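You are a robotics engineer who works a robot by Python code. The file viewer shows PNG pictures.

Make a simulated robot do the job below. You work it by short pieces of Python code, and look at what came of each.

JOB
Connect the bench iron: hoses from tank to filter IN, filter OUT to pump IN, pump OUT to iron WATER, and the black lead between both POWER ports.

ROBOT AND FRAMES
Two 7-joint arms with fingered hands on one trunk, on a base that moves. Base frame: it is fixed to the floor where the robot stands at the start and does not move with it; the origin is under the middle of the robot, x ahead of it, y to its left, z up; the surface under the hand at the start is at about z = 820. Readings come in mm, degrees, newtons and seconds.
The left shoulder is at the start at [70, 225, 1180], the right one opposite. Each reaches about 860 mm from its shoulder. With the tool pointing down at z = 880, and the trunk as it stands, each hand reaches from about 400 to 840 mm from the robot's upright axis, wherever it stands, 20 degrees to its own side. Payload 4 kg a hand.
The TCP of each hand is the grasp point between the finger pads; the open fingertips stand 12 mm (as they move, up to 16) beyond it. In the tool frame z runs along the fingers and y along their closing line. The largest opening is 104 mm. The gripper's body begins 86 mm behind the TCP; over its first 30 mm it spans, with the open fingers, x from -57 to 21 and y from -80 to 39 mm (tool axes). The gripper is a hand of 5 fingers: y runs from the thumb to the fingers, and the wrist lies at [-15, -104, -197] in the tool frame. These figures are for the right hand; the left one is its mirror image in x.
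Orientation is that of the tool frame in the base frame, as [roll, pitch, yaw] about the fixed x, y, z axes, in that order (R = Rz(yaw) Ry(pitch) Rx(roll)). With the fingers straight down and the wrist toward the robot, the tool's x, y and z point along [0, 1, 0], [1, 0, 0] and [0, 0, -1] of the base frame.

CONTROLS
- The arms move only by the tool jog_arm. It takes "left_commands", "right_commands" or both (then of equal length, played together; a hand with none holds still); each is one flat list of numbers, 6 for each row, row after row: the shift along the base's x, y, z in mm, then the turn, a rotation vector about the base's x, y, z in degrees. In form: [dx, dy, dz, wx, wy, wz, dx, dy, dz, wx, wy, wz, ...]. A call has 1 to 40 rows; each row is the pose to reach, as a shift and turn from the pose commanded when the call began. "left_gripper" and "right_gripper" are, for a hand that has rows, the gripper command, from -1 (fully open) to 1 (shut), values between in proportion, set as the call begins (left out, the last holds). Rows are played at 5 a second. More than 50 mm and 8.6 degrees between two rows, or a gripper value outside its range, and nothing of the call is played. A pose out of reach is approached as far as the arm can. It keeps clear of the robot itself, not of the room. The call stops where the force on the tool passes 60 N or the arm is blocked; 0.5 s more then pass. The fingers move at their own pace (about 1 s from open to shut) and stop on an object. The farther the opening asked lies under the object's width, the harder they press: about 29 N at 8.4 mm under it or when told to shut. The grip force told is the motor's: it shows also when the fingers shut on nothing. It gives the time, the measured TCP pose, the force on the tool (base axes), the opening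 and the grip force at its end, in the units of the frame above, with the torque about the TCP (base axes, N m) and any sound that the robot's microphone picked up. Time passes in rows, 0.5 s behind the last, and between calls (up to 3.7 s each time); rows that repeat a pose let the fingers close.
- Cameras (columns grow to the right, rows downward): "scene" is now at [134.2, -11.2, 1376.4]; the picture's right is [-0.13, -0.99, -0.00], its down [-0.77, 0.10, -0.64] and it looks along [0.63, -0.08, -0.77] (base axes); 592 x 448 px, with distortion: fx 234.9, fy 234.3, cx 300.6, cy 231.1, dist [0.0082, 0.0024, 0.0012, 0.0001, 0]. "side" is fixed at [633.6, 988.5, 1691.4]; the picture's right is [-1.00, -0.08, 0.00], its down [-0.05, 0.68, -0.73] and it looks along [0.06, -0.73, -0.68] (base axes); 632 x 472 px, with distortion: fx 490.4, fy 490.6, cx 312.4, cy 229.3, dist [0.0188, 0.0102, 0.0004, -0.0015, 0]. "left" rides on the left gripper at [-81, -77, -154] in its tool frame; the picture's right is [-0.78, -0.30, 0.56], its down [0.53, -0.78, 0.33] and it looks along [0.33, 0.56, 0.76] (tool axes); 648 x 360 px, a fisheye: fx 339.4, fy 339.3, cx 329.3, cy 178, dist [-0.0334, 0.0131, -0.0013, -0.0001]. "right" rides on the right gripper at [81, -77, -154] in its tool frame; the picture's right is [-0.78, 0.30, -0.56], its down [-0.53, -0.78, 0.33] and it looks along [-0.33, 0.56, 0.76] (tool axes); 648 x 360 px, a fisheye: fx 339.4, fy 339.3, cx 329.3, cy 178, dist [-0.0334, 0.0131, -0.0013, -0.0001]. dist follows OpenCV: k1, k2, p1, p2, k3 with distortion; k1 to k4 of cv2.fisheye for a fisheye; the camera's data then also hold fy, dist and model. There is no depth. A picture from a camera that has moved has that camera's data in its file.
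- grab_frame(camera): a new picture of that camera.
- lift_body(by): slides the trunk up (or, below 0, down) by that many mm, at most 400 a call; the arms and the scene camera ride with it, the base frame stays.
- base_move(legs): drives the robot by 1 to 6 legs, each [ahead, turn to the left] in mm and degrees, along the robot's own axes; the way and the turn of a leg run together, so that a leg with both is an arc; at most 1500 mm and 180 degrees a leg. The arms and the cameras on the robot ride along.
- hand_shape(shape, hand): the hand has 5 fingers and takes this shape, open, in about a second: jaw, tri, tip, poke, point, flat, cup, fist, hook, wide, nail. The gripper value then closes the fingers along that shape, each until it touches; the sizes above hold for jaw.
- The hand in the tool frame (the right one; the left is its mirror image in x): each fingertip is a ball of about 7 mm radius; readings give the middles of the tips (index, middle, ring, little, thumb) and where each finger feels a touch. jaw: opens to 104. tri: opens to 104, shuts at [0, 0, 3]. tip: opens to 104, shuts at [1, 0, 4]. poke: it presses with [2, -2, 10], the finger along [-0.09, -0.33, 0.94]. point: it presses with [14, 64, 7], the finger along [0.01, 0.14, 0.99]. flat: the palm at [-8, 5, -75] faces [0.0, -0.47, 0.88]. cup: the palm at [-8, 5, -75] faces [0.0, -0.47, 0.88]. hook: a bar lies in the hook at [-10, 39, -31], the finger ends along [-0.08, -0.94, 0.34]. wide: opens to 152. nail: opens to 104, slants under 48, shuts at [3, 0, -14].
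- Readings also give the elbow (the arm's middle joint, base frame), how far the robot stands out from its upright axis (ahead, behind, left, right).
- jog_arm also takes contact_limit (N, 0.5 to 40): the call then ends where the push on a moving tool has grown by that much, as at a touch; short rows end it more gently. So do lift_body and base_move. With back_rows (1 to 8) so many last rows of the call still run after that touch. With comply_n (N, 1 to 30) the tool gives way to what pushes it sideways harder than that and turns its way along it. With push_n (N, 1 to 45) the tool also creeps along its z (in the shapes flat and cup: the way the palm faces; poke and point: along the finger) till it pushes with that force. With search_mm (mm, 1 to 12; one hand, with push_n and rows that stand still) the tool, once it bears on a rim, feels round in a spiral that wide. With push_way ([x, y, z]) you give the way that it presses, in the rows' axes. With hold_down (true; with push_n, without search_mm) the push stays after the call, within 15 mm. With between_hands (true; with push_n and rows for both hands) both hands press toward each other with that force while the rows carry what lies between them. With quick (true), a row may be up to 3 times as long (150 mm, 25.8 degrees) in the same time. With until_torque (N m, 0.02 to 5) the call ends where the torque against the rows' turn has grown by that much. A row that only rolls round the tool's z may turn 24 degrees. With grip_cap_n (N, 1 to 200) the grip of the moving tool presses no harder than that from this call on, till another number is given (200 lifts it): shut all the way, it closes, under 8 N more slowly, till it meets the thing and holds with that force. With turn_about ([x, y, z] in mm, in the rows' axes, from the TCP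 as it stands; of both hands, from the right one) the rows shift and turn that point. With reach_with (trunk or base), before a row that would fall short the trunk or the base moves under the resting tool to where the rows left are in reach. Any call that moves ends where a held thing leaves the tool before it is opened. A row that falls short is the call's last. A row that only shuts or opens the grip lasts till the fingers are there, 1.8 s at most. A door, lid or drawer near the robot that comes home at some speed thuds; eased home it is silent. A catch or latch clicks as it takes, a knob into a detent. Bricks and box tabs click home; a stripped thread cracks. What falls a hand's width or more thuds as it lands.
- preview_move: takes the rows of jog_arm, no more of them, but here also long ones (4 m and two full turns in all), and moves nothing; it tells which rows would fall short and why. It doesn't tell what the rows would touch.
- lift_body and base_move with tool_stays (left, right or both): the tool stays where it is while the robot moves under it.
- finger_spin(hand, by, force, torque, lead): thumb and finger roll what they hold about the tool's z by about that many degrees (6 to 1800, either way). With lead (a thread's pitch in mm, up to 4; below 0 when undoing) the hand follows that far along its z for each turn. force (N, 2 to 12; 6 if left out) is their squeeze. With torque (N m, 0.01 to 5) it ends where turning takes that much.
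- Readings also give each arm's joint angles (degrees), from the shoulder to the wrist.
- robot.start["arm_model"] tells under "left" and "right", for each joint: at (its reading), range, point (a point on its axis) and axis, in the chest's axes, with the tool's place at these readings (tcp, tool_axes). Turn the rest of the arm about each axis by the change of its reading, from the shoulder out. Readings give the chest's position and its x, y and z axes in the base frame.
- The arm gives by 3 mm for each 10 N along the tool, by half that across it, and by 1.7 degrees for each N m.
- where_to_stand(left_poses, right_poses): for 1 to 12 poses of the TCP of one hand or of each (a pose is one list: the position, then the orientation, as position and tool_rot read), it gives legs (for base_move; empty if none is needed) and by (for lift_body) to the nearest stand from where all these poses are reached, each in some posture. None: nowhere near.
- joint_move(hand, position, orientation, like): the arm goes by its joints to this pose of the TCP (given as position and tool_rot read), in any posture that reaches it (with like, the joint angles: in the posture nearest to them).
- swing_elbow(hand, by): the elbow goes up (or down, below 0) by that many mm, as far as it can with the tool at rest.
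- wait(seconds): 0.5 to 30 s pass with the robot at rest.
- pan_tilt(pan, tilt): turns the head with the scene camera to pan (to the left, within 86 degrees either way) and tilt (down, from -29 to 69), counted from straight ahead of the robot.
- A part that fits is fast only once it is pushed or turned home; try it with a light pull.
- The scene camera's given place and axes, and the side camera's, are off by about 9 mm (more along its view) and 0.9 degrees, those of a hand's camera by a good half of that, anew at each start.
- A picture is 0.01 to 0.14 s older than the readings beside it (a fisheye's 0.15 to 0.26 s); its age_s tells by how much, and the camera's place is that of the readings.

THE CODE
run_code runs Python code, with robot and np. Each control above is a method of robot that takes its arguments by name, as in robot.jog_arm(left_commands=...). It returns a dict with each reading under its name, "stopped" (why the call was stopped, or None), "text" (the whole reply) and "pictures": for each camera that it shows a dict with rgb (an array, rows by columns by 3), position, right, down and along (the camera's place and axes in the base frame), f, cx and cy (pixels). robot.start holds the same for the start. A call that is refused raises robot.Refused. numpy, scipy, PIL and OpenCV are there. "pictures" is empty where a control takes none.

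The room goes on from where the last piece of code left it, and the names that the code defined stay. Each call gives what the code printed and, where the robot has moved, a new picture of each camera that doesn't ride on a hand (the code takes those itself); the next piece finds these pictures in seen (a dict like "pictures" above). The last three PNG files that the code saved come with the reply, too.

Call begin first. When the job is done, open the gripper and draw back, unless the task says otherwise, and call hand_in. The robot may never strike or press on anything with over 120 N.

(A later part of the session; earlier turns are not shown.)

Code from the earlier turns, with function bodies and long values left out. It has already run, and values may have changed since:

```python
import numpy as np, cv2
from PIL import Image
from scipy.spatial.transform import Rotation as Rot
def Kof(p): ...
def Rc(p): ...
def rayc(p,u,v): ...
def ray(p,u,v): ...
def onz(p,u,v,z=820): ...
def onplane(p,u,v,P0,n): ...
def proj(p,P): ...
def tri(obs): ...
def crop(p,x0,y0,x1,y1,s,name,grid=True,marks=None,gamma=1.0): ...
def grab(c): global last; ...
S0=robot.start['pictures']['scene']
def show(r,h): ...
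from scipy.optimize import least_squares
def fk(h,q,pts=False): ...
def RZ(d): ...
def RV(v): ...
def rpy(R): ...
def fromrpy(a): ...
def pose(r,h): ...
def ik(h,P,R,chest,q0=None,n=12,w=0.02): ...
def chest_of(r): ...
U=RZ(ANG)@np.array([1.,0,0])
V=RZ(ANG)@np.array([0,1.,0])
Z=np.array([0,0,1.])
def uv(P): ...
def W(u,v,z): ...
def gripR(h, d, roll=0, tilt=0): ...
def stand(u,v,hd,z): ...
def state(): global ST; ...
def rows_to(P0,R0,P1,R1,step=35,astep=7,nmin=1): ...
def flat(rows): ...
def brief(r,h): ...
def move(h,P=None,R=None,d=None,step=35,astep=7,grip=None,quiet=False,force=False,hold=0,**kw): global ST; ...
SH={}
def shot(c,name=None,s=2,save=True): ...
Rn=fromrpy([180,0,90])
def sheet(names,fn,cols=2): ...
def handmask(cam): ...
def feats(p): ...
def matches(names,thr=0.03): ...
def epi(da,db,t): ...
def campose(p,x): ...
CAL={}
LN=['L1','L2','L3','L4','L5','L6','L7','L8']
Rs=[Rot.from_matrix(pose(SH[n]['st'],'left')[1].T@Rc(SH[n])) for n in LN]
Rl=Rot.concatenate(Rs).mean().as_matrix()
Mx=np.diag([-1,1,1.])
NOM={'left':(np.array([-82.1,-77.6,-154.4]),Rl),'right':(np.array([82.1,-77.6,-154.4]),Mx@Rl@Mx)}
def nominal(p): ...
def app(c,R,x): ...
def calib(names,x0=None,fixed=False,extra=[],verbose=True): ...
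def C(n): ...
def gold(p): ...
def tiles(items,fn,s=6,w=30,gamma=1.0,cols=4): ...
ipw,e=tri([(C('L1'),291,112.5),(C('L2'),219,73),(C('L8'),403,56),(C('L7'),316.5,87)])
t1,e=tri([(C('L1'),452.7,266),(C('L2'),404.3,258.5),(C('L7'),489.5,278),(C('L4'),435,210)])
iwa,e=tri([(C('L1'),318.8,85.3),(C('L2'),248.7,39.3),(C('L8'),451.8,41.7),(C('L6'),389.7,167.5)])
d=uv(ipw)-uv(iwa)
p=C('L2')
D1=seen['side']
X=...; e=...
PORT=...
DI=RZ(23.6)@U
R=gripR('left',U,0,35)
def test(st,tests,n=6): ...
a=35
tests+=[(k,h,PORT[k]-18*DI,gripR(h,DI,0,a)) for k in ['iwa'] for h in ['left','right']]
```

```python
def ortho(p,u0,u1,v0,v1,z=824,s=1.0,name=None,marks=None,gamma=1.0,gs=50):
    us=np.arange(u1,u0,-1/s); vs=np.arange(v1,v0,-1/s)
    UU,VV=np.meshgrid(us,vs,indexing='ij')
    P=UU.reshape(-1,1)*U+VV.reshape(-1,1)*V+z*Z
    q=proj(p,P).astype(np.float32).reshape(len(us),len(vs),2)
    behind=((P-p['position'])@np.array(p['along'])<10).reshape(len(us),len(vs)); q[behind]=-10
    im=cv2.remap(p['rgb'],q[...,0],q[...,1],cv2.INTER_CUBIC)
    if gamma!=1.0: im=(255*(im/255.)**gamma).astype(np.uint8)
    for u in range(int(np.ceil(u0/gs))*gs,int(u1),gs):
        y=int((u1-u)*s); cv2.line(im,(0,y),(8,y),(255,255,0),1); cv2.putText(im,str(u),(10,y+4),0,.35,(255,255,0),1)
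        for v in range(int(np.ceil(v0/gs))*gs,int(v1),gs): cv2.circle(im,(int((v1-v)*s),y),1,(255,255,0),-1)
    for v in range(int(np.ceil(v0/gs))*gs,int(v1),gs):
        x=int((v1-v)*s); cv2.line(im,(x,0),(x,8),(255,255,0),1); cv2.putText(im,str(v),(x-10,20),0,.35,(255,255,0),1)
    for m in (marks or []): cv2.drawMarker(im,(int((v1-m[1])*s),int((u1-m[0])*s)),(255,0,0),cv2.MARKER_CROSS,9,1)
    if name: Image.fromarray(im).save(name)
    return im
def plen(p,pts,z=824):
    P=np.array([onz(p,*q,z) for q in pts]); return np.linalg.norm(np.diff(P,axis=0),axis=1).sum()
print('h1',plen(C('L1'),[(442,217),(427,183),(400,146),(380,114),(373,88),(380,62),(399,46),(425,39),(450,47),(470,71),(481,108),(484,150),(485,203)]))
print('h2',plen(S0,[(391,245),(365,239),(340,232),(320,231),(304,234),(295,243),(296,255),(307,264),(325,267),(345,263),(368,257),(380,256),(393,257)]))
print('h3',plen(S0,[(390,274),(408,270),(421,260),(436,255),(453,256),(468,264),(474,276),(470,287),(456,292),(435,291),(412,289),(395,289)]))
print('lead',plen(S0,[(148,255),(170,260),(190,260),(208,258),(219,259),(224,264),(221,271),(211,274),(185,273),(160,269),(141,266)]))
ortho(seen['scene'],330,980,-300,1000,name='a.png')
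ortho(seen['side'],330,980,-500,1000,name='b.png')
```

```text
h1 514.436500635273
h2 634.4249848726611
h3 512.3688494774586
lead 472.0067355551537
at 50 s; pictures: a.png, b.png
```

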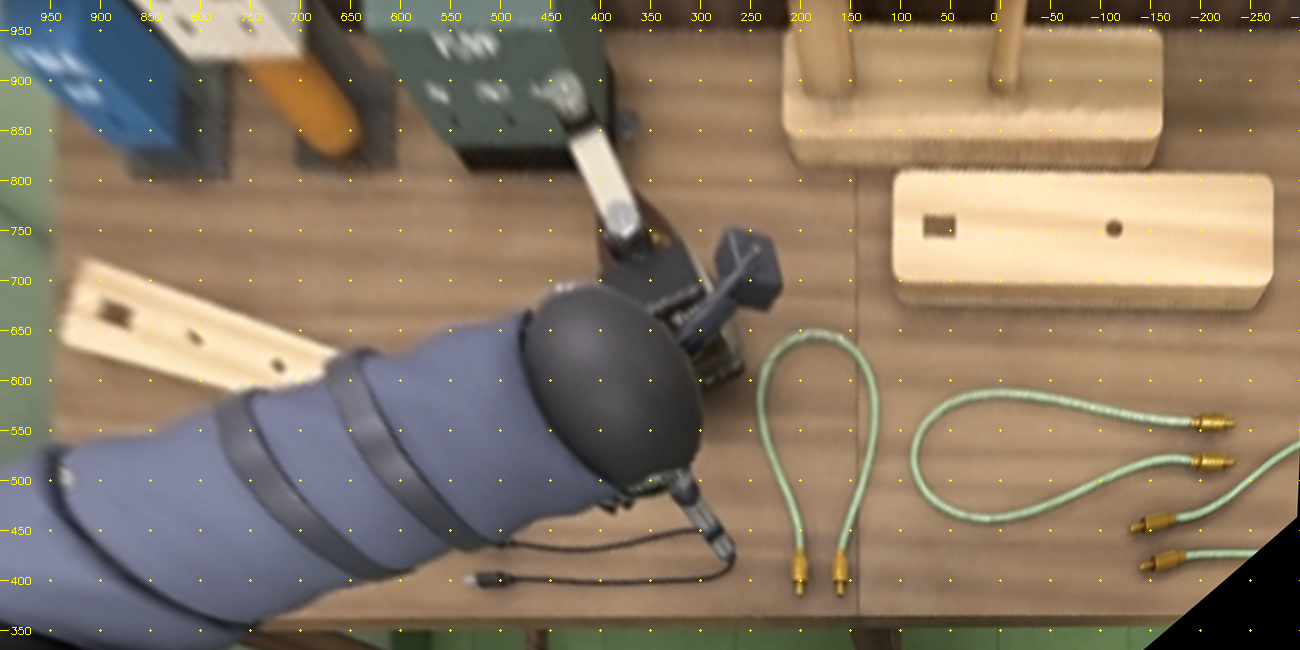

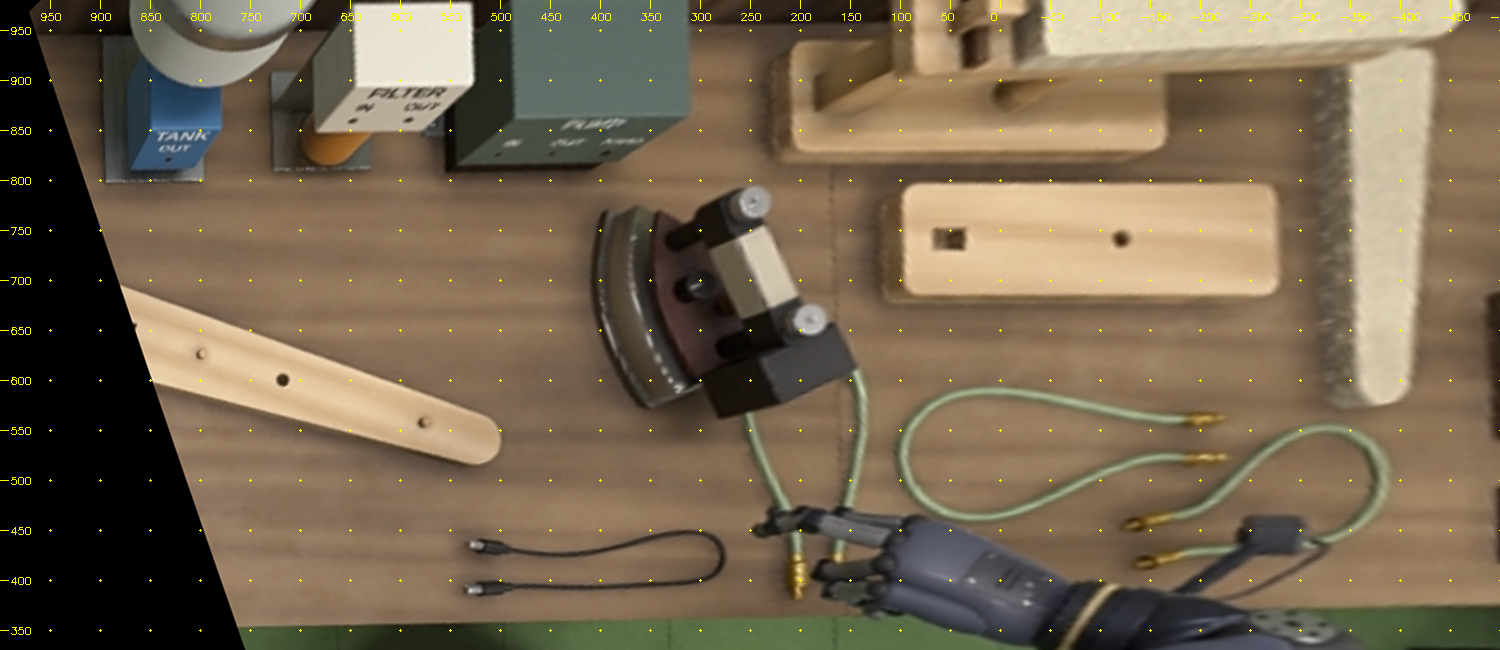

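```python
def gv(w): return float(1-2*w/104)
h1b=W(420,159.7,827)
move('left',[470,130,950],RZ(-20)@Rn)
move('left',h1b+[0,0,60],gripR('left',-U),grip=gv(28))
move('left',h1b+[0,0,25],hold=2)
print(ST['left_fingertips'])
p=shot('left','G1',save=False)
crop(C('G1'),250,120,500,360,4,'a.png',marks=proj(C('G1'),[h1b,W(394.4,159.7,827),W(442,159.7,827),pose(ST,'left')[0]]))
```

```text
left uvz [422.  244.2 951.6] rpy [179.9  -0.3  70.1] F(uvz) [ 0.3 -0.9 -0.1] w 102.0 gf 0.1 elb [ 157.  534. 1170.] q [85, 53, -93, 129, 51, -68, 64] chest z 1184.5 stop None
left uvz [420.4 160.3 885.2] rpy [180.   -0.1 -14.6] F(uvz) [0.1 0.3 0.4] w 28.8 gf 0.0 elb [ 222.  481. 1133.] q [80, 38, -94, 101, 108, -55, -51] chest z 1183.1 stop None
left uvz [421.2 160.4 852.6] rpy [180.    0.  -14.5] F(uvz) [0.7 0.1 0.4] w 28.8 gf 0.2 elb [ 219.  480. 1114.] q [76, 38, -95, 99, 106, -53, -54] chest z 1183.1 stop None
[[-8.1, 20.4, 4.0], [8.4, 20.9, 3.3], [25.3, -7.8, -55.2], [36.3, -7.6, -62.5], [0.9, -21.5, 2.7]]
at 57 s; pictures: scene, side, a.png
```

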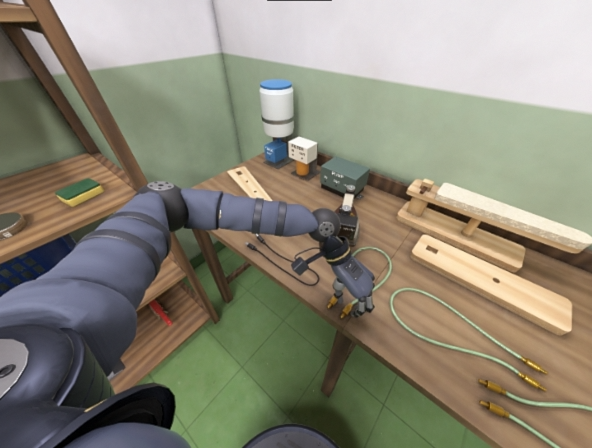

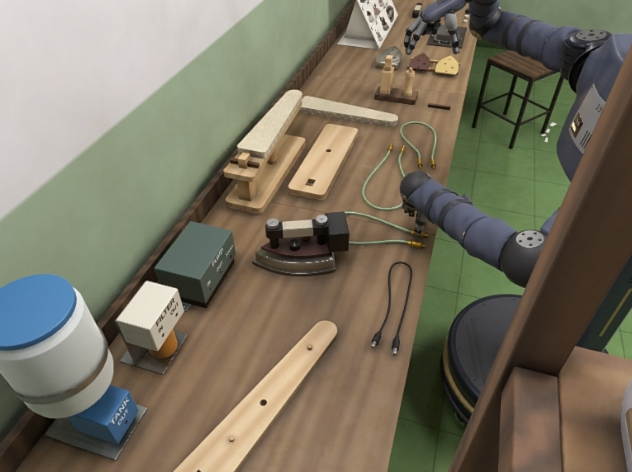

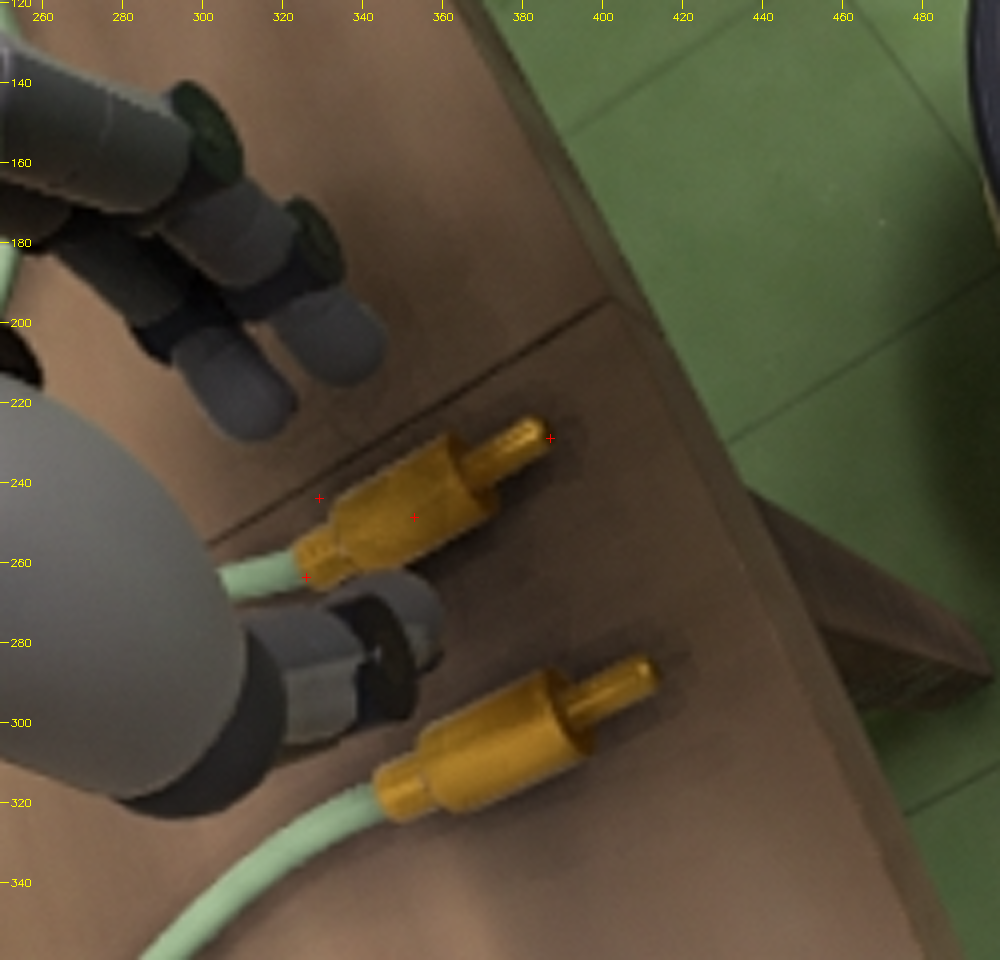

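```python
move('left',W(420,158.7,824),step=4,contact_limit=3)
print(ST['text'])
```

```text
left uvz [419.1 157.7 831.5] rpy [-180.     0.1  -14.3] F(uvz) [-0.4  0.7  0.1] w 29.5 gf 0.1 elb [ 226.  474. 1109.] q [74, 36, -96, 98, 105, -51, -55] chest z 1185.5 stop stopped in row 7 (left hand): the force on the tool changed by as much as was asked; the commanded pose now lies on the row's line, as far along as the tool got
clock: 58.5
left_position: [445.3, 47.0, 831.5]
left_tool_rot: [-180.0, 0.1, -14.3]
left_contact_force: [-0.2, 0.8, 0.1]
left_ft_torque: [0.02, 0.01, 0.02]
left_gripper_width: 29.5
left_finger_force: 0.1
left_shape: tri
left_fingertips: [[-8.1, 20.4, 4.0], [8.4, 20.9, 3.3], [25.3, -7.8, -55.2], [36.3, -7.6, -62.5], [0.9, -21.5, 2.7]]
left_touch: [-, -, -, -, [-4.0, -25.2, 12.4]]
left_joint angles: [74.0, 36.5, -96.2, 97.5, 105.3, -50.9, -54.9]
left_elbow: [338.4, 401.8, 1109.3]
right_position: [435.0, -266.1, 1176.1]
right_tool_rot: [-179.9, -0.1, 90.0]
right_contact_force: [0.2, -0.4, 0.6]
right_ft_torque: [0.0, 0.0, 0.02]
right_gripper_width: 102.0
right_finger_force: 0.0
right_shape: tri
right_fingertips: [[8.4, 58.0, 3.1], [-8.7, 59.1, 3.4], [-25.1, -7.5, -55.0], [-35.7, -8.1, -61.9], [0.2, -60.4, 2.7]]
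right_joint angles: [78.9, 57.8, -33.8, 126.2, -102.5, 113.6, -126.3]
right_elbow: [256.2, -501.4, 1166.8]
left joints allow a turn about the tool's z of: [140.0, -190.0]
trunk travel left (down, up): [-681.0, 259.0]
robot x, y, heading: [0.5, -0.1, -0.0]
stands out: [544.0, 270.0, 474.0, 578.0]
chest position: [0.5, -0.3, 1185.5]
chest axes: [[1.0, 0.0, 0.0], [0.0, 1.0, 0.0], [0.0, 0.0, 1.0]]
head pan, tilt: [24.9, 44.9]
stopped in row 7 (left hand): the force on the tool changed by as much as was asked; the commanded pose now lies on the row's line, as far along as the tool got
at 58 s; pictures: scene, side
```

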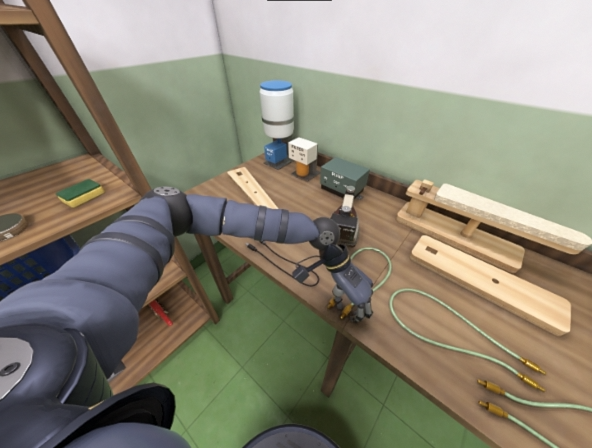

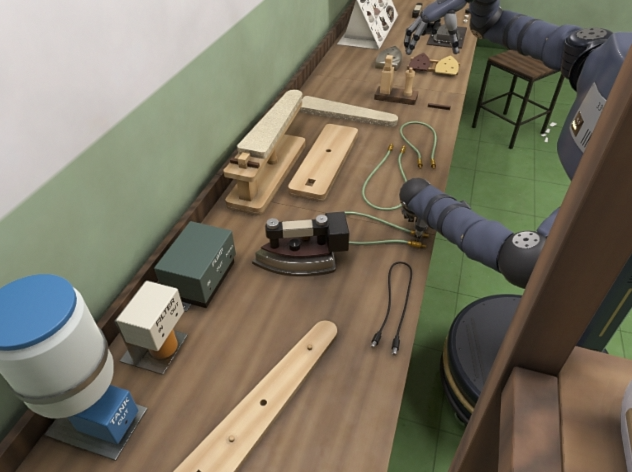

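```python
def grip(h,g,n=5,**kw):
    global ST
    ST=robot.jog_arm(**{h+'_commands':[0.]*6*n,h+'_gripper':g},**kw); brief(ST,h); print('  tips',ST[h+'_fingertips'][:2],ST[h+'_fingertips'][4],'touch',ST.get(h+'_touch')); return ST
grip('left',1)
shot('left','G2',save=False)
move('left',d=[0,0,25],step=8,hold=2); print(ST.get('left_touch'))
shot('left','G3',save=False)
Image.fromarray(np.hstack([crop(SH[n],260,160,420,320,4,None) for n in ['G2','G3']])).save('a.png')
```

```text
left uvz [417.3 159.2 831.6] rpy [179.9   0.  -14.3] F(uvz) [-0.4  0.3  2.7] w 8.4 gf 28.6 elb [ 222.  480. 1107.] q [74, 37, -96, 98, 105, -51, -55] chest z 1185.5 stop None
  tips [[-9.0, 10.9, 3.2], [15.3, 8.7, 2.2]] [0.6, -12.1, 2.4] touch [[-7.5, 6.5, 4.4], [12.5, 6.8, 3.8], None, None, [-0.9, -7.9, 3.4]]
left uvz [419.9 158.7 846.5] rpy [179.9   0.2 -14.5] F(uvz) [-0.8 -0.5 -0.2] w 0.0 gf 29.3 elb [ 223.  484. 1114.] q [75, 37, -95, 99, 106, -52, -54] chest z 1187.0 stop stopped in row 4 (left hand): the held thing left the tool; the commanded pose is now the measured one
None
at 63 s; pictures: scene, side, a.png
```

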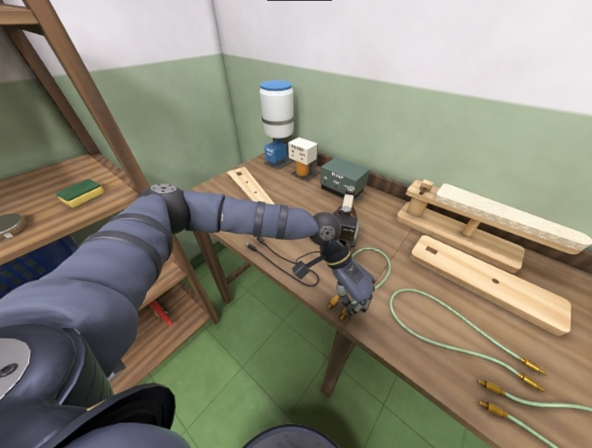

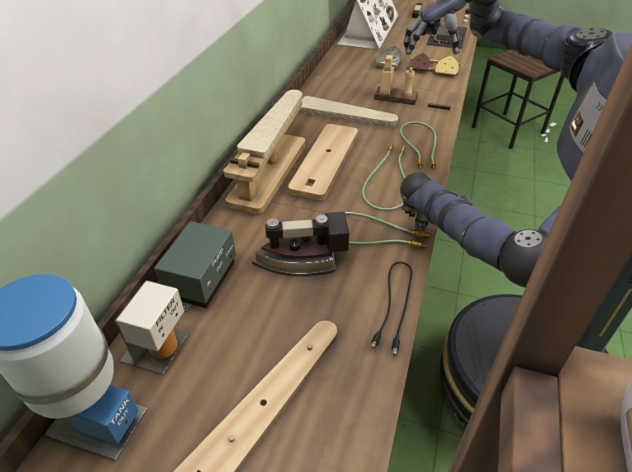

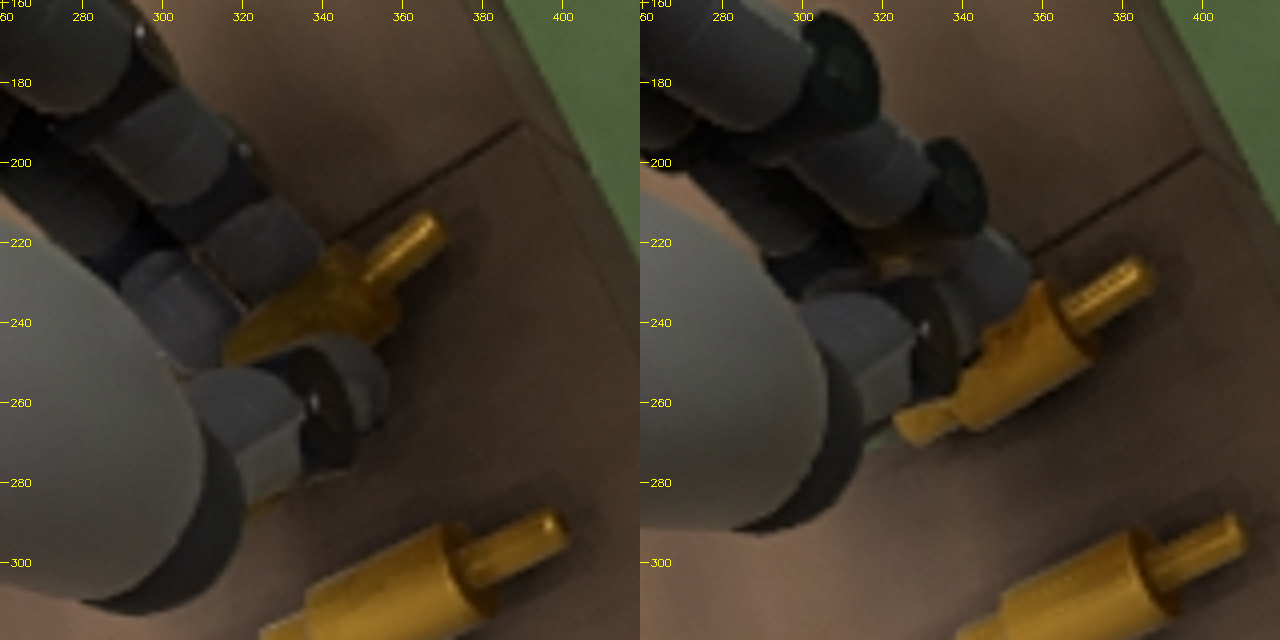

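```python
move('left',W(420,160,890))
ST=robot.hand_shape(shape='nail',hand='left')
grip('left',gv(26),n=6)
print(ST['left_fingertips'])
shot('left','G4',save=False)
ortho(C('G4'),370,470,120,230,z=827,s=6,name='a.png',gs=10)
crop(SH['G4'],220,100,440,330,4,'b.png',gamma=.7)
```

```text
left uvz [420.5 160.4 889.1] rpy [179.9   0.1 -14.5] F(uvz) [ 0.4  0.1 -0.2] w 0.0 gf 29.1 elb [ 222.  487. 1132.] q [78, 38, -92, 102, 107, -56, -51] chest z 1185.8 stop None
left uvz [420.7 160.  888.9] rpy [-180.     0.1  -14.3] F(uvz) [-0.4 -0.5  0.5] w 26.3 gf 0.0 elb [ 218.  484. 1132.] q [78, 38, -92, 101, 107, -56, -51] chest z 1185.8 stop None
  tips [[-1.4, 19.9, -14.3], [8.5, -3.8, -47.1]] [-1.7, -21.2, -15.0] touch None
[[-1.4, 19.9, -14.3], [8.5, -3.8, -47.1], [25.2, -6.7, -54.8], [36.0, -7.9, -60.9], [-1.7, -21.2, -15.0]]
at 68 s; pictures: scene, side, a.png, b.png
```

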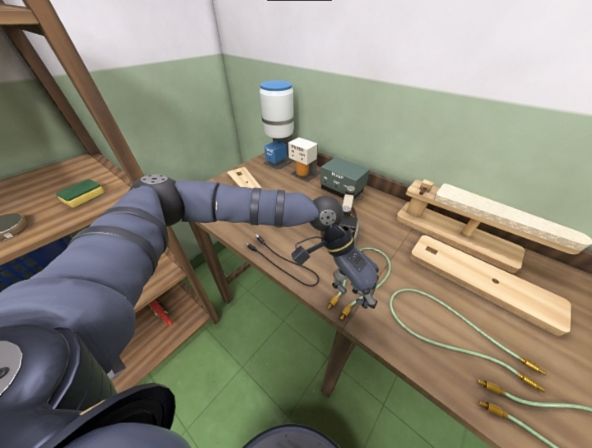

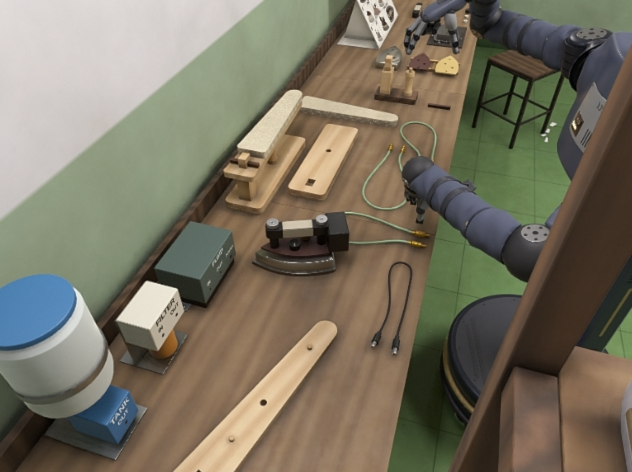

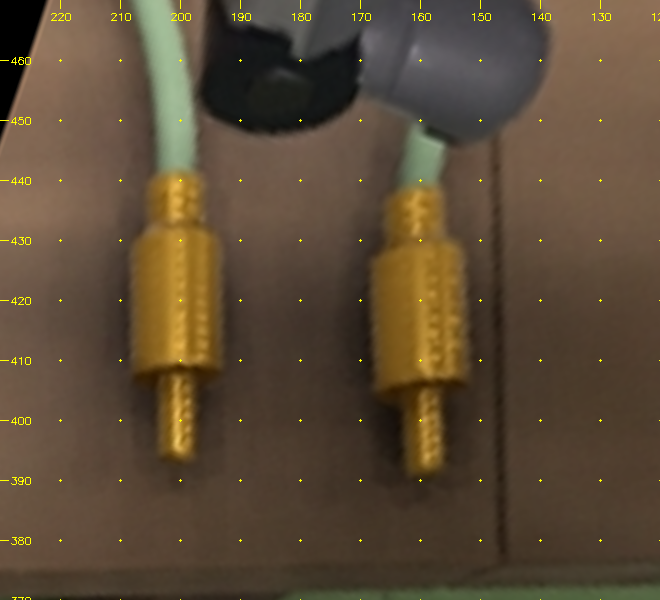

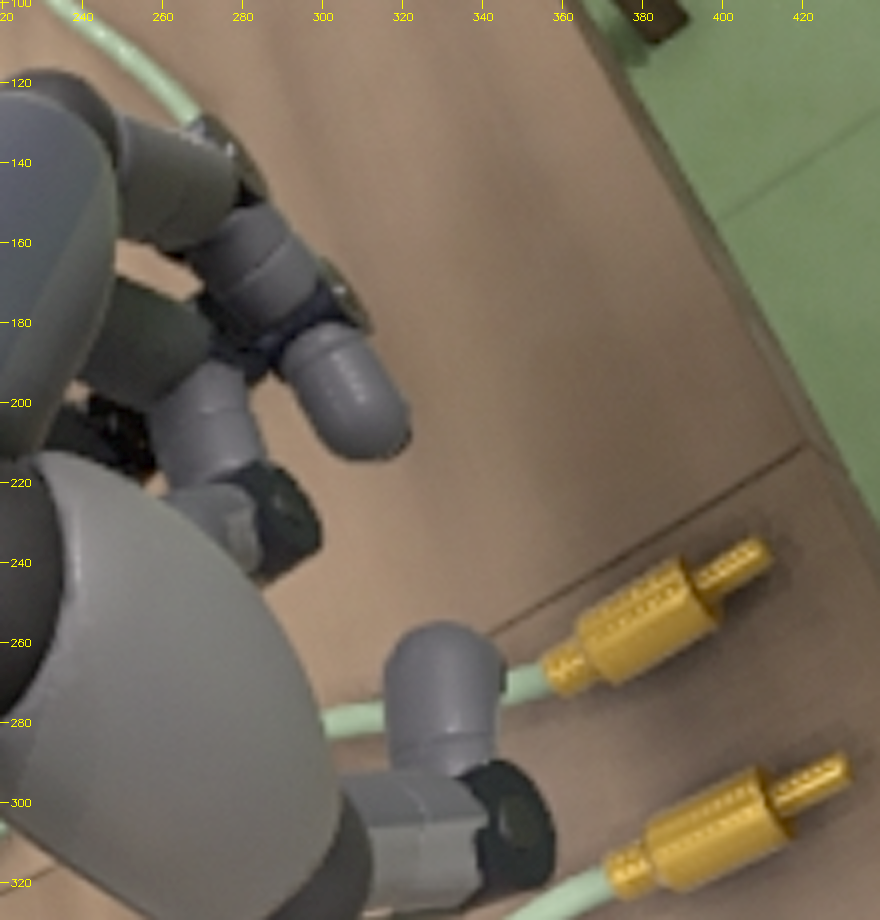

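```python
def touch(h): print('  tips',ST[h+'_fingertips'][0],ST[h+'_fingertips'][4],'touch',ST.get(h+'_touch'))
move('left',W(420,159.5,835))
move('left',W(420,159.5,805),step=4,contact_limit=2.5); touch('left')
shot('left','G5',save=False)
grip('left',1,n=8,grip_cap_n=5,push_n=3)
shot('left','G6',save=False)
move('left',d=[0,0,24],step=8,hold=2); touch('left')
shot('left','G7',save=False)
Image.fromarray(np.hstack([crop(SH[n],265,170,385,310,4,None,gamma=.7) for n in ['G5','G6','G7']])).save('a.png')
```

```text
left uvz [419.3 156.6 835.3] rpy [179.9   0.1 -14.4] F(uvz) [-0.4 -0.2  0.4] w 26.3 gf 0.1 elb [ 223.  480. 1108.] q [74, 37, -95, 98, 105, -52, -54] chest z 1184.7 stop None
left uvz [418.8 160.4 823.6] rpy [179.9   0.  -14.3] F(uvz) [0.2 0.9 0.2] w 26.3 gf 0.1 elb [ 223.  479. 1098.] q [72, 36, -95, 97, 104, -51, -55] chest z 1184.7 stop stopped in row 5 (left hand): the force on the tool changed by as much as was asked; the commanded pose now lies on the row's line, as far along as the tool got
  tips [-1.4, 19.9, -14.3] [-1.7, -21.2, -15.0] touch [None, None, None, None, [-0.4, -39.9, -11.6]]
left uvz [420.2 159.7 825. ] rpy [179.8   0.  -14.3] F(uvz) [ 1.2 -1.   4.5] w 0.1 gf 5.2 elb [ 219.  476. 1103.] q [72, 37, -95, 97, 104, -51, -56] chest z 1184.7 stop None
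  tips [[-5.1, 3.0, -15.3], [7.8, -2.6, -56.9]] [-2.1, -9.4, -15.4] touch [[-6.0, -2.2, -10.7], None, None, None, None]
left uvz [419.5 160.8 829.5] rpy [179.8   0.1 -14.3] F(uvz) [ 0.2 -0.5  1. ] w 0.1 gf 4.5 elb [ 219.  476. 1098.] q [73, 37, -94, 97, 104, -52, -55] chest z 1184.7 stop stopped in row 3 (left hand): the held thing left the tool; the commanded pose is now the measured one
  tips [-3.8, 2.5, -14.6] [-2.1, -7.5, -14.3] touch None
at 76 s; pictures: scene, side, a.png
```

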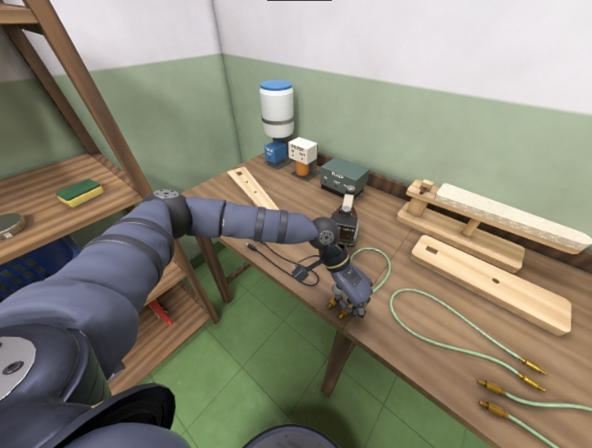

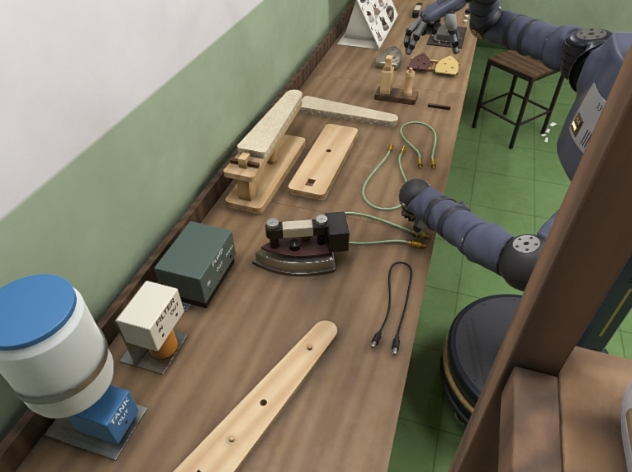

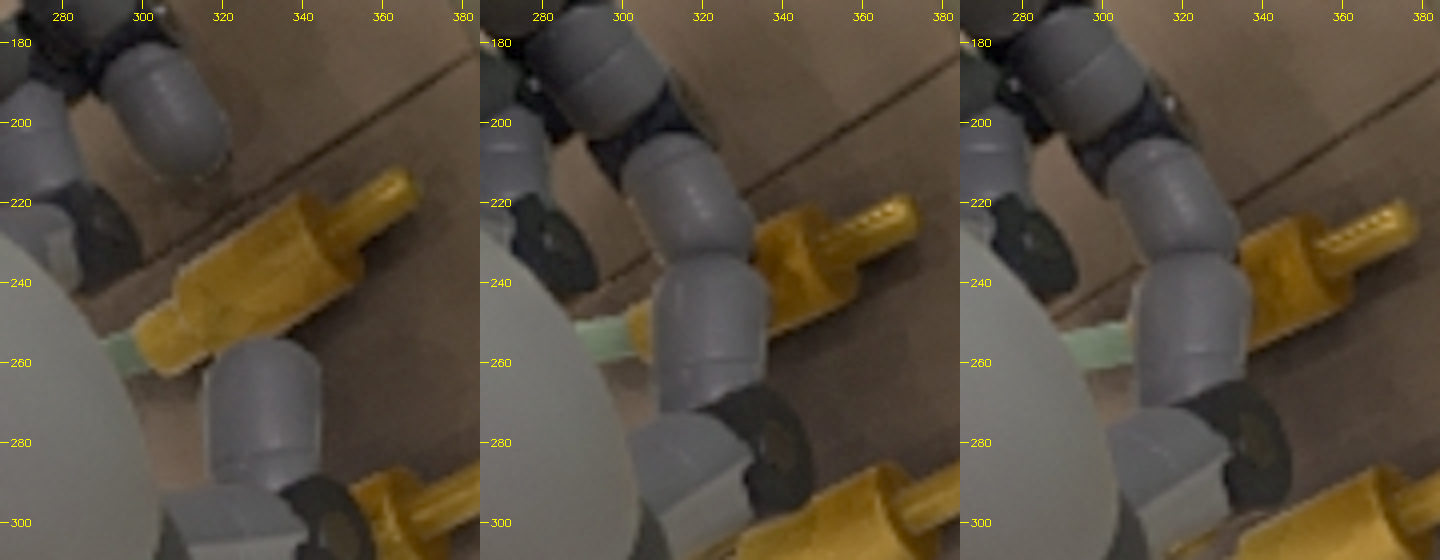

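```python
from scipy.optimize import minimize
move('left',W(420,160,875))
ST=robot.hand_shape(shape='tip',hand='left')
grip('left',gv(26),n=6,grip_cap_n=200)
shot('left','G8',save=False)
HOSE=[(0,14,2.9),(14,37,7.1),(37,47,4.3)]  # from the tip backwards: start,end,radius
def goldness(rgb):
    im=cv2.GaussianBlur(rgb.astype(np.float32),(0,0),0.4); r,g,b=im[...,0],im[...,1],im[...,2]
    return np.clip(((r-b)/(r+b+8)-0.30)/0.24,0,1)
TH=np.linspace(0,2*np.pi,20,endpoint=False)
def polys(p,tip,d,model=HOSE):
    a=np.cross(d,[.3,.2,1]); a/=np.linalg.norm(a); b=np.cross(d,a); ring=np.outer(np.cos(TH),a)+np.outer(np.sin(TH),b)
    return [cv2.convexHull(proj(p,np.r_[tip-d*s+r*ring,tip-d*e+r*ring]).astype(np.float32))[:,0] for s,e,r in model]
def render(p,tip,d,box,model=HOSE,S=4):
    x0,y0,x1,y1=box; m=np.zeros(((y1-y0)*S,(x1-x0)*S),np.uint8)
    for h in polys(p,tip,d,model): cv2.fillConvexPoly(m,np.round((((h-[x0,y0])+.5)*S-.5)*16).astype(np.int32),255,cv2.LINE_AA,4)
    return cv2.GaussianBlur(cv2.resize(m.astype(np.float32)/255,(x1-x0,y1-y0),interpolation=cv2.INTER_AREA),(0,0),0.6)
def dirv(yaw,pit): 
    y,q=np.radians([yaw,pit]); return np.cos(q)*(np.cos(y)*U+np.sin(y)*V)+np.sin(q)*Z
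def overlay(p,tip,d,s=6,model=HOSE,w=45,gamma=.75,marks=None):
    c0=proj(p,tip-d*20)[0]; x0=int(np.clip(c0[0]-w,0,p['rgb'].shape[1]-2*w)); y0=int(np.clip(c0[1]-w,0,p['rgb'].shape[0]-2*w))
    c=crop(p,x0,y0,x0+2*w,y0+2*w,s,None,gamma=gamma,marks=marks)
    for h in polys(p,tip,d,model): cv2.polylines(c,[np.round(((h-[x0,y0])+.5)*s*16).astype(np.int32)],True,(0,255,255),1,cv2.LINE_AA,4)
    return c
def fit_table(p,cen,yaw,z=827.,rad=22):
    # cen: rough barrel centre (u,v)
    G=goldness(p['rgb']); c=W(cen[0],cen[1],z)
    q=proj(p,[c+a*U+b*V for a in(-45,45) for b in(-45,45)])
    box=(max(0,int(q[:,0].min())),max(0,int(q[:,1].min())),min(G.shape[1],int(q[:,0].max())),min(G.shape[0],int(q[:,1].max())))
    g=G[box[1]:box[3],box[0]:box[2]]
    def f(x,sig):
        d=dirv(x[2],0); m=render(p,W(x[0],x[1],z)+25.5*d,d,box)
        if sig: return ((cv2.GaussianBlur(m-g,(0,0),sig))**2).sum()
        return ((m-g)**2).sum()
    x=np.array([cen[0],cen[1],yaw],float)
    for sig,st in((4,4),(0,1)):
        x=minimize(f,x,args=(sig,),method='Nelder-Mead',options=dict(initial_simplex=np.r_[[x],x+np.diag([st,st,2*st])],xatol=.05,fatol=.05)).x
    d=dirv(x[2],0); cen=W(x[0],x[1],z)
    print('plug centre',uv(cen),'yaw',round(x[2],1))
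    return cen,d,overlay(p,cen+25.5*d,d)
cb,db,i1=fit_table(C('G8'),(418,160),180); ca,da,i2=fit_table(C('G8'),(418,200),180)
Image.fromarray(np.hstack([i1,i2])).save('a.png')
```

```text
left uvz [420.6 159.8 875.4] rpy [179.9   0.1 -14.2] F(uvz) [-0.6 -0.2 -0.1] w 0.1 gf 4.9 elb [ 218.  484. 1121.] q [76, 38, -92, 101, 106, -56, -51] chest z 1184.7 stop None
left uvz [420.7 160.  875.1] rpy [179.9   0.2 -14.2] F(uvz) [-0.8 -0.6 -0.2] w 27.0 gf 0.1 elb [ 218.  484. 1121.] q [76, 38, -92, 101, 106, -56, -51] chest z 1184.7 stop None
  tips [[-0.1, 20.0, 4.2], [8.4, -3.4, -47.5]] [0.2, -21.0, 3.2] touch None
plug centre [414.5 161.6 827. ] yaw 173.8
plug centre [417.8 200.6 827. ] yaw 180.8
at 81 s; pictures: scene, side, a.png
```

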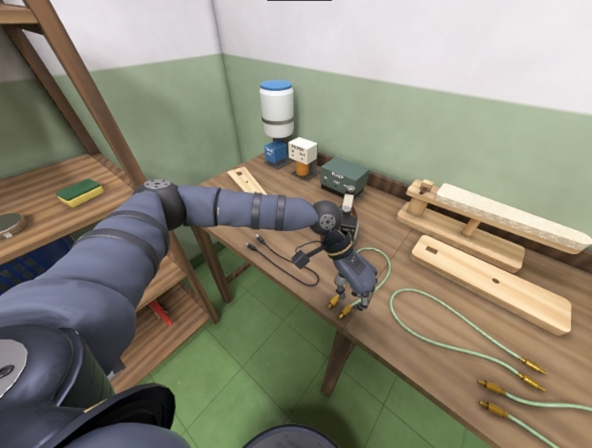

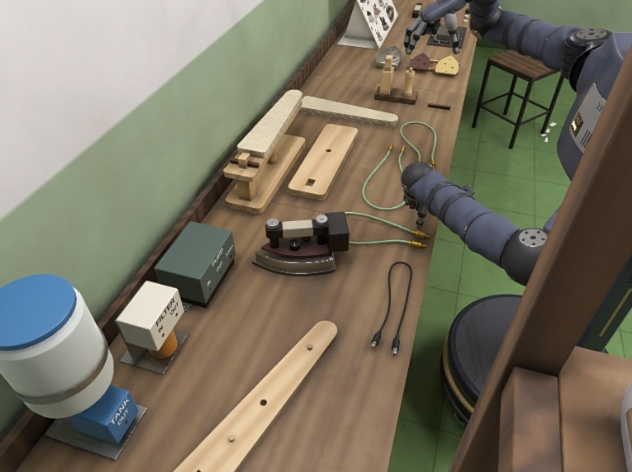

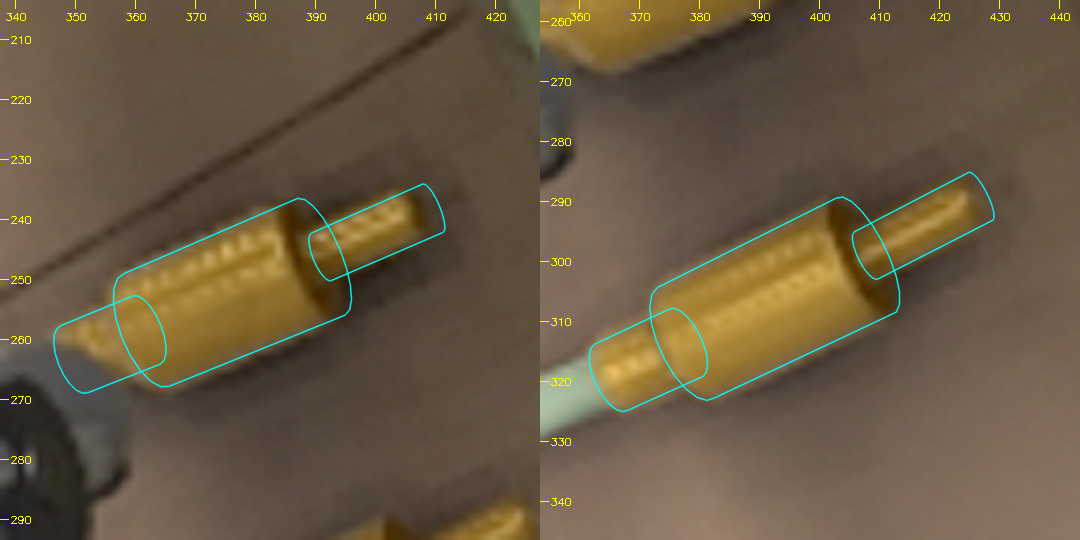

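```python
HOSE=[(0,13.5,2.9),(13.5,36.5,7.1),(36.5,46,4.3)]
Rg=gripR('left',db)
move('left',cb+[0,0,20]+0.5*V*-1,Rg,hold=2)
move('left',cb+[0,0,-2]+0.5*V*-1,step=3,contact_limit=2.5); touch('left')
grip('left',1,n=8,grip_cap_n=8,push_n=4)
shot('left','G6',save=False)
move('left',d=[0,0,24],step=6,hold=2); touch('left')
shot('left','G7',save=False)
Image.fromarray(np.hstack([crop(SH[n],275,180,395,300,5,None,gamma=.7) for n in ['G6','G7']])).save('a.png')
```

```text
left uvz [414.4 159.6 847.6] rpy [180.    0.1 -20.7] F(uvz) [ 0.4 -1.2  0.3] w 27.0 gf 0.1 elb [ 222.  476. 1109.] q [74, 36, -94, 98, 108, -57, -60] chest z 1186.9 stop None
left uvz [414.  161.6 832.4] rpy [180.    0.  -20.7] F(uvz) [ 0.7 -0.1  0.9] w 27.6 gf 0.1 elb [ 223.  473. 1101.] q [72, 36, -94, 96, 107, -56, -62] chest z 1186.9 stop stopped in row 8 (left hand): the force on the tool changed by as much as was asked; the commanded pose now lies on the row's line, as far along as the tool got
  tips [-0.1, 20.0, 4.2] [0.2, -21.0, 3.2] touch [[-2.9, 21.6, 12.2], None, None, None, None]
left uvz [414.1 160.3 832.6] rpy [179.7  -0.2 -20.8] F(uvz) [-0.4 -2.4  3.2] w 10.4 gf 4.4 elb [ 221.  472. 1102.] q [72, 36, -93, 96, 107, -56, -62] chest z 1185.7 stop None
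  tips [[0.4, 14.0, 3.7], [8.8, -3.3, -54.3]] [0.0, -11.9, 3.3] touch [[-1.1, 12.8, 10.1], None, None, None, [0.4, -5.6, 3.4]]
left uvz [413.7 162.8 848.8] rpy [-179.9    0.   -20.8] F(uvz) [-0.4 -0.6 -1.1] w 0.0 gf 5.4 elb [ 223.  475. 1106.] q [74, 37, -92, 98, 107, -58, -60] chest z 1185.3 stop stopped in row 5 (left hand): the held thing left the tool; the commanded pose is now the measured one
  tips [-1.6, 6.3, 3.5] [-0.1, -7.0, 3.3] touch None
at 89 s; pictures: scene, side, a.png
```

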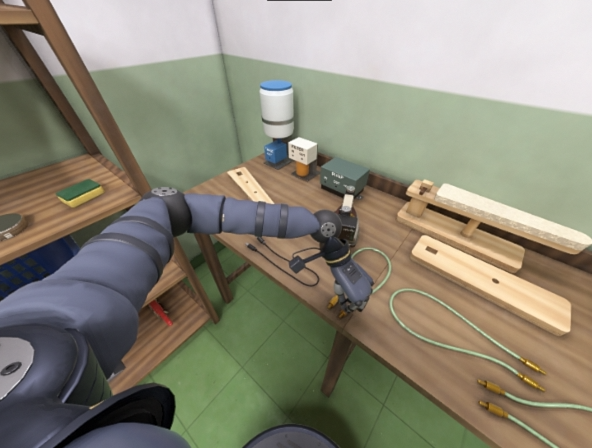

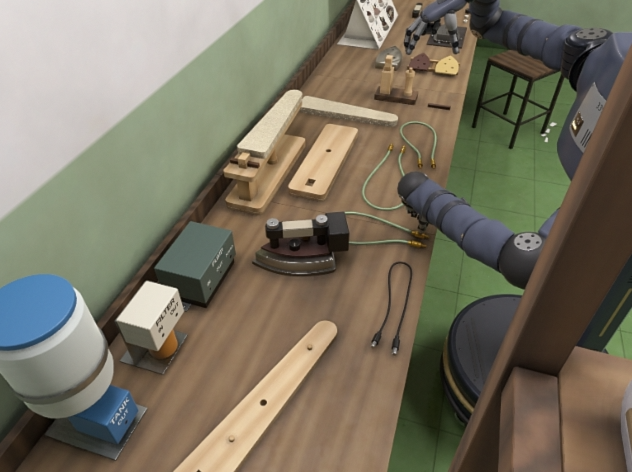

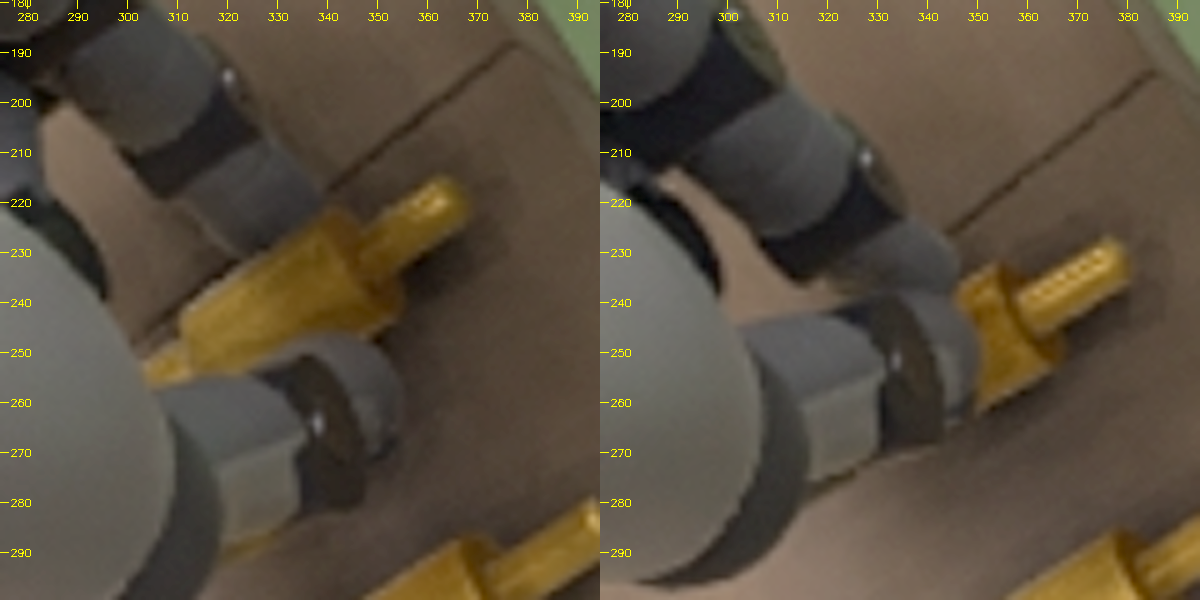

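```python
move('left',W(420,195,875),gripR('left',-U))
ST=robot.hand_shape(shape='nail',hand='left')
grip('left',gv(24),n=6,grip_cap_n=200)
shot('left','G8',save=False)
ca,da,i2=fit_table(C('G8'),(418,200),180)
Rg=gripR('left',da)
def nail_pick(h,c,Rg,cap=5,push=3):
    off=Rg@np.array([-2.5 if h=='left' else 2.5,-0.5,-14.5])
    move(h,c-off+[0,0,18],Rg,hold=2)
    move(h,c-off+[0,0,-6],Rg,step=3,contact_limit=2.5); touch(h)
    shot(h,'G5',save=False)
    grip(h,1,n=8,grip_cap_n=cap,push_n=push)
    shot(h,'G6',save=False)
    move(h,d=[0,0,24],step=8,hold=2); touch(h)
    shot(h,'G7',save=False)
    x0=265 if h=='left' else 273
    Image.fromarray(np.hstack([crop(SH[n],x0,170,x0+120,310,4,None,gamma=.7) for n in ['G5','G6','G7']])).save('a.png')
nail_pick('left',ca,Rg)
```

```text
left uvz [420.  195.7 875.5] rpy [179.9  -0.1 -14.5] F(uvz) [-0.5  0.8  0.1] w 0.0 gf 7.9 elb [ 201.  499. 1120.] q [75, 42, -90, 100, 108, -58, -57] chest z 1185.2 stop None
left uvz [420.4 198.9 875.9] rpy [180.    0.  -14.7] F(uvz) [-0.2  0.7 -0.3] w 24.5 gf 0.0 elb [ 201.  499. 1120.] q [75, 42, -90, 100, 108, -58, -57] chest z 1185.3 stop None
  tips [[-2.3, 18.6, -13.8], [9.1, -4.1, -47.3]] [-1.8, -19.7, -15.3] touch None
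plug centre [417.8 200.3 827. ] yaw 180.8
left uvz [419.6 195.6 828.3] rpy [180.    0.1 -13.9] F(uvz) [-0.2  0.5  0.2] w 24.5 gf 0.0 elb [ 202.  490. 1100.] q [71, 41, -92, 96, 106, -54, -60] chest z 1188.1 stop None
  off by 4.8
left uvz [420.4 196.6 823.3] rpy [179.9   0.  -13.9] F(uvz) [ 0.6 -0.2  2.5] w 23.8 gf 0.1 elb [ 201.  489. 1096.] q [70, 41, -92, 96, 106, -54, -61] chest z 1188.1 stop stopped in row 4 (left hand): the force on the tool changed by as much as was asked; the commanded pose now lies on the row's line, as far along as the tool got
  tips [-2.3, 18.6, -13.8] [-1.8, -19.7, -15.3] touch [[-2.4, 30.8, -9.8], None, None, None, None]
left uvz [420.9 196.2 826.6] rpy [180.    0.  -13.9] F(uvz) [0.4 0.3 3.1] w 0.2 gf 5.1 elb [ 201.  493. 1099.] q [70, 41, -92, 96, 106, -54, -60] chest z 1188.1 stop None
  tips [[-5.3, 1.2, -14.2], [8.3, -3.1, -56.8]] [-2.5, -8.8, -15.3] touch None
left uvz [420.9 196.  833.7] rpy [180.    0.1 -13.9] F(uvz) [0. 0. 1.] w 0.2 gf 5.3 elb [ 201.  493. 1101.] q [71, 41, -91, 97, 106, -55, -60] chest z 1188.1 stop stopped in row 3 (left hand): the held thing left the tool; the commanded pose is now the measured one
  tips [-5.3, 1.2, -14.2] [-2.6, -8.9, -15.0] touch None
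at 102 s; pictures: scene, side, a.png
```

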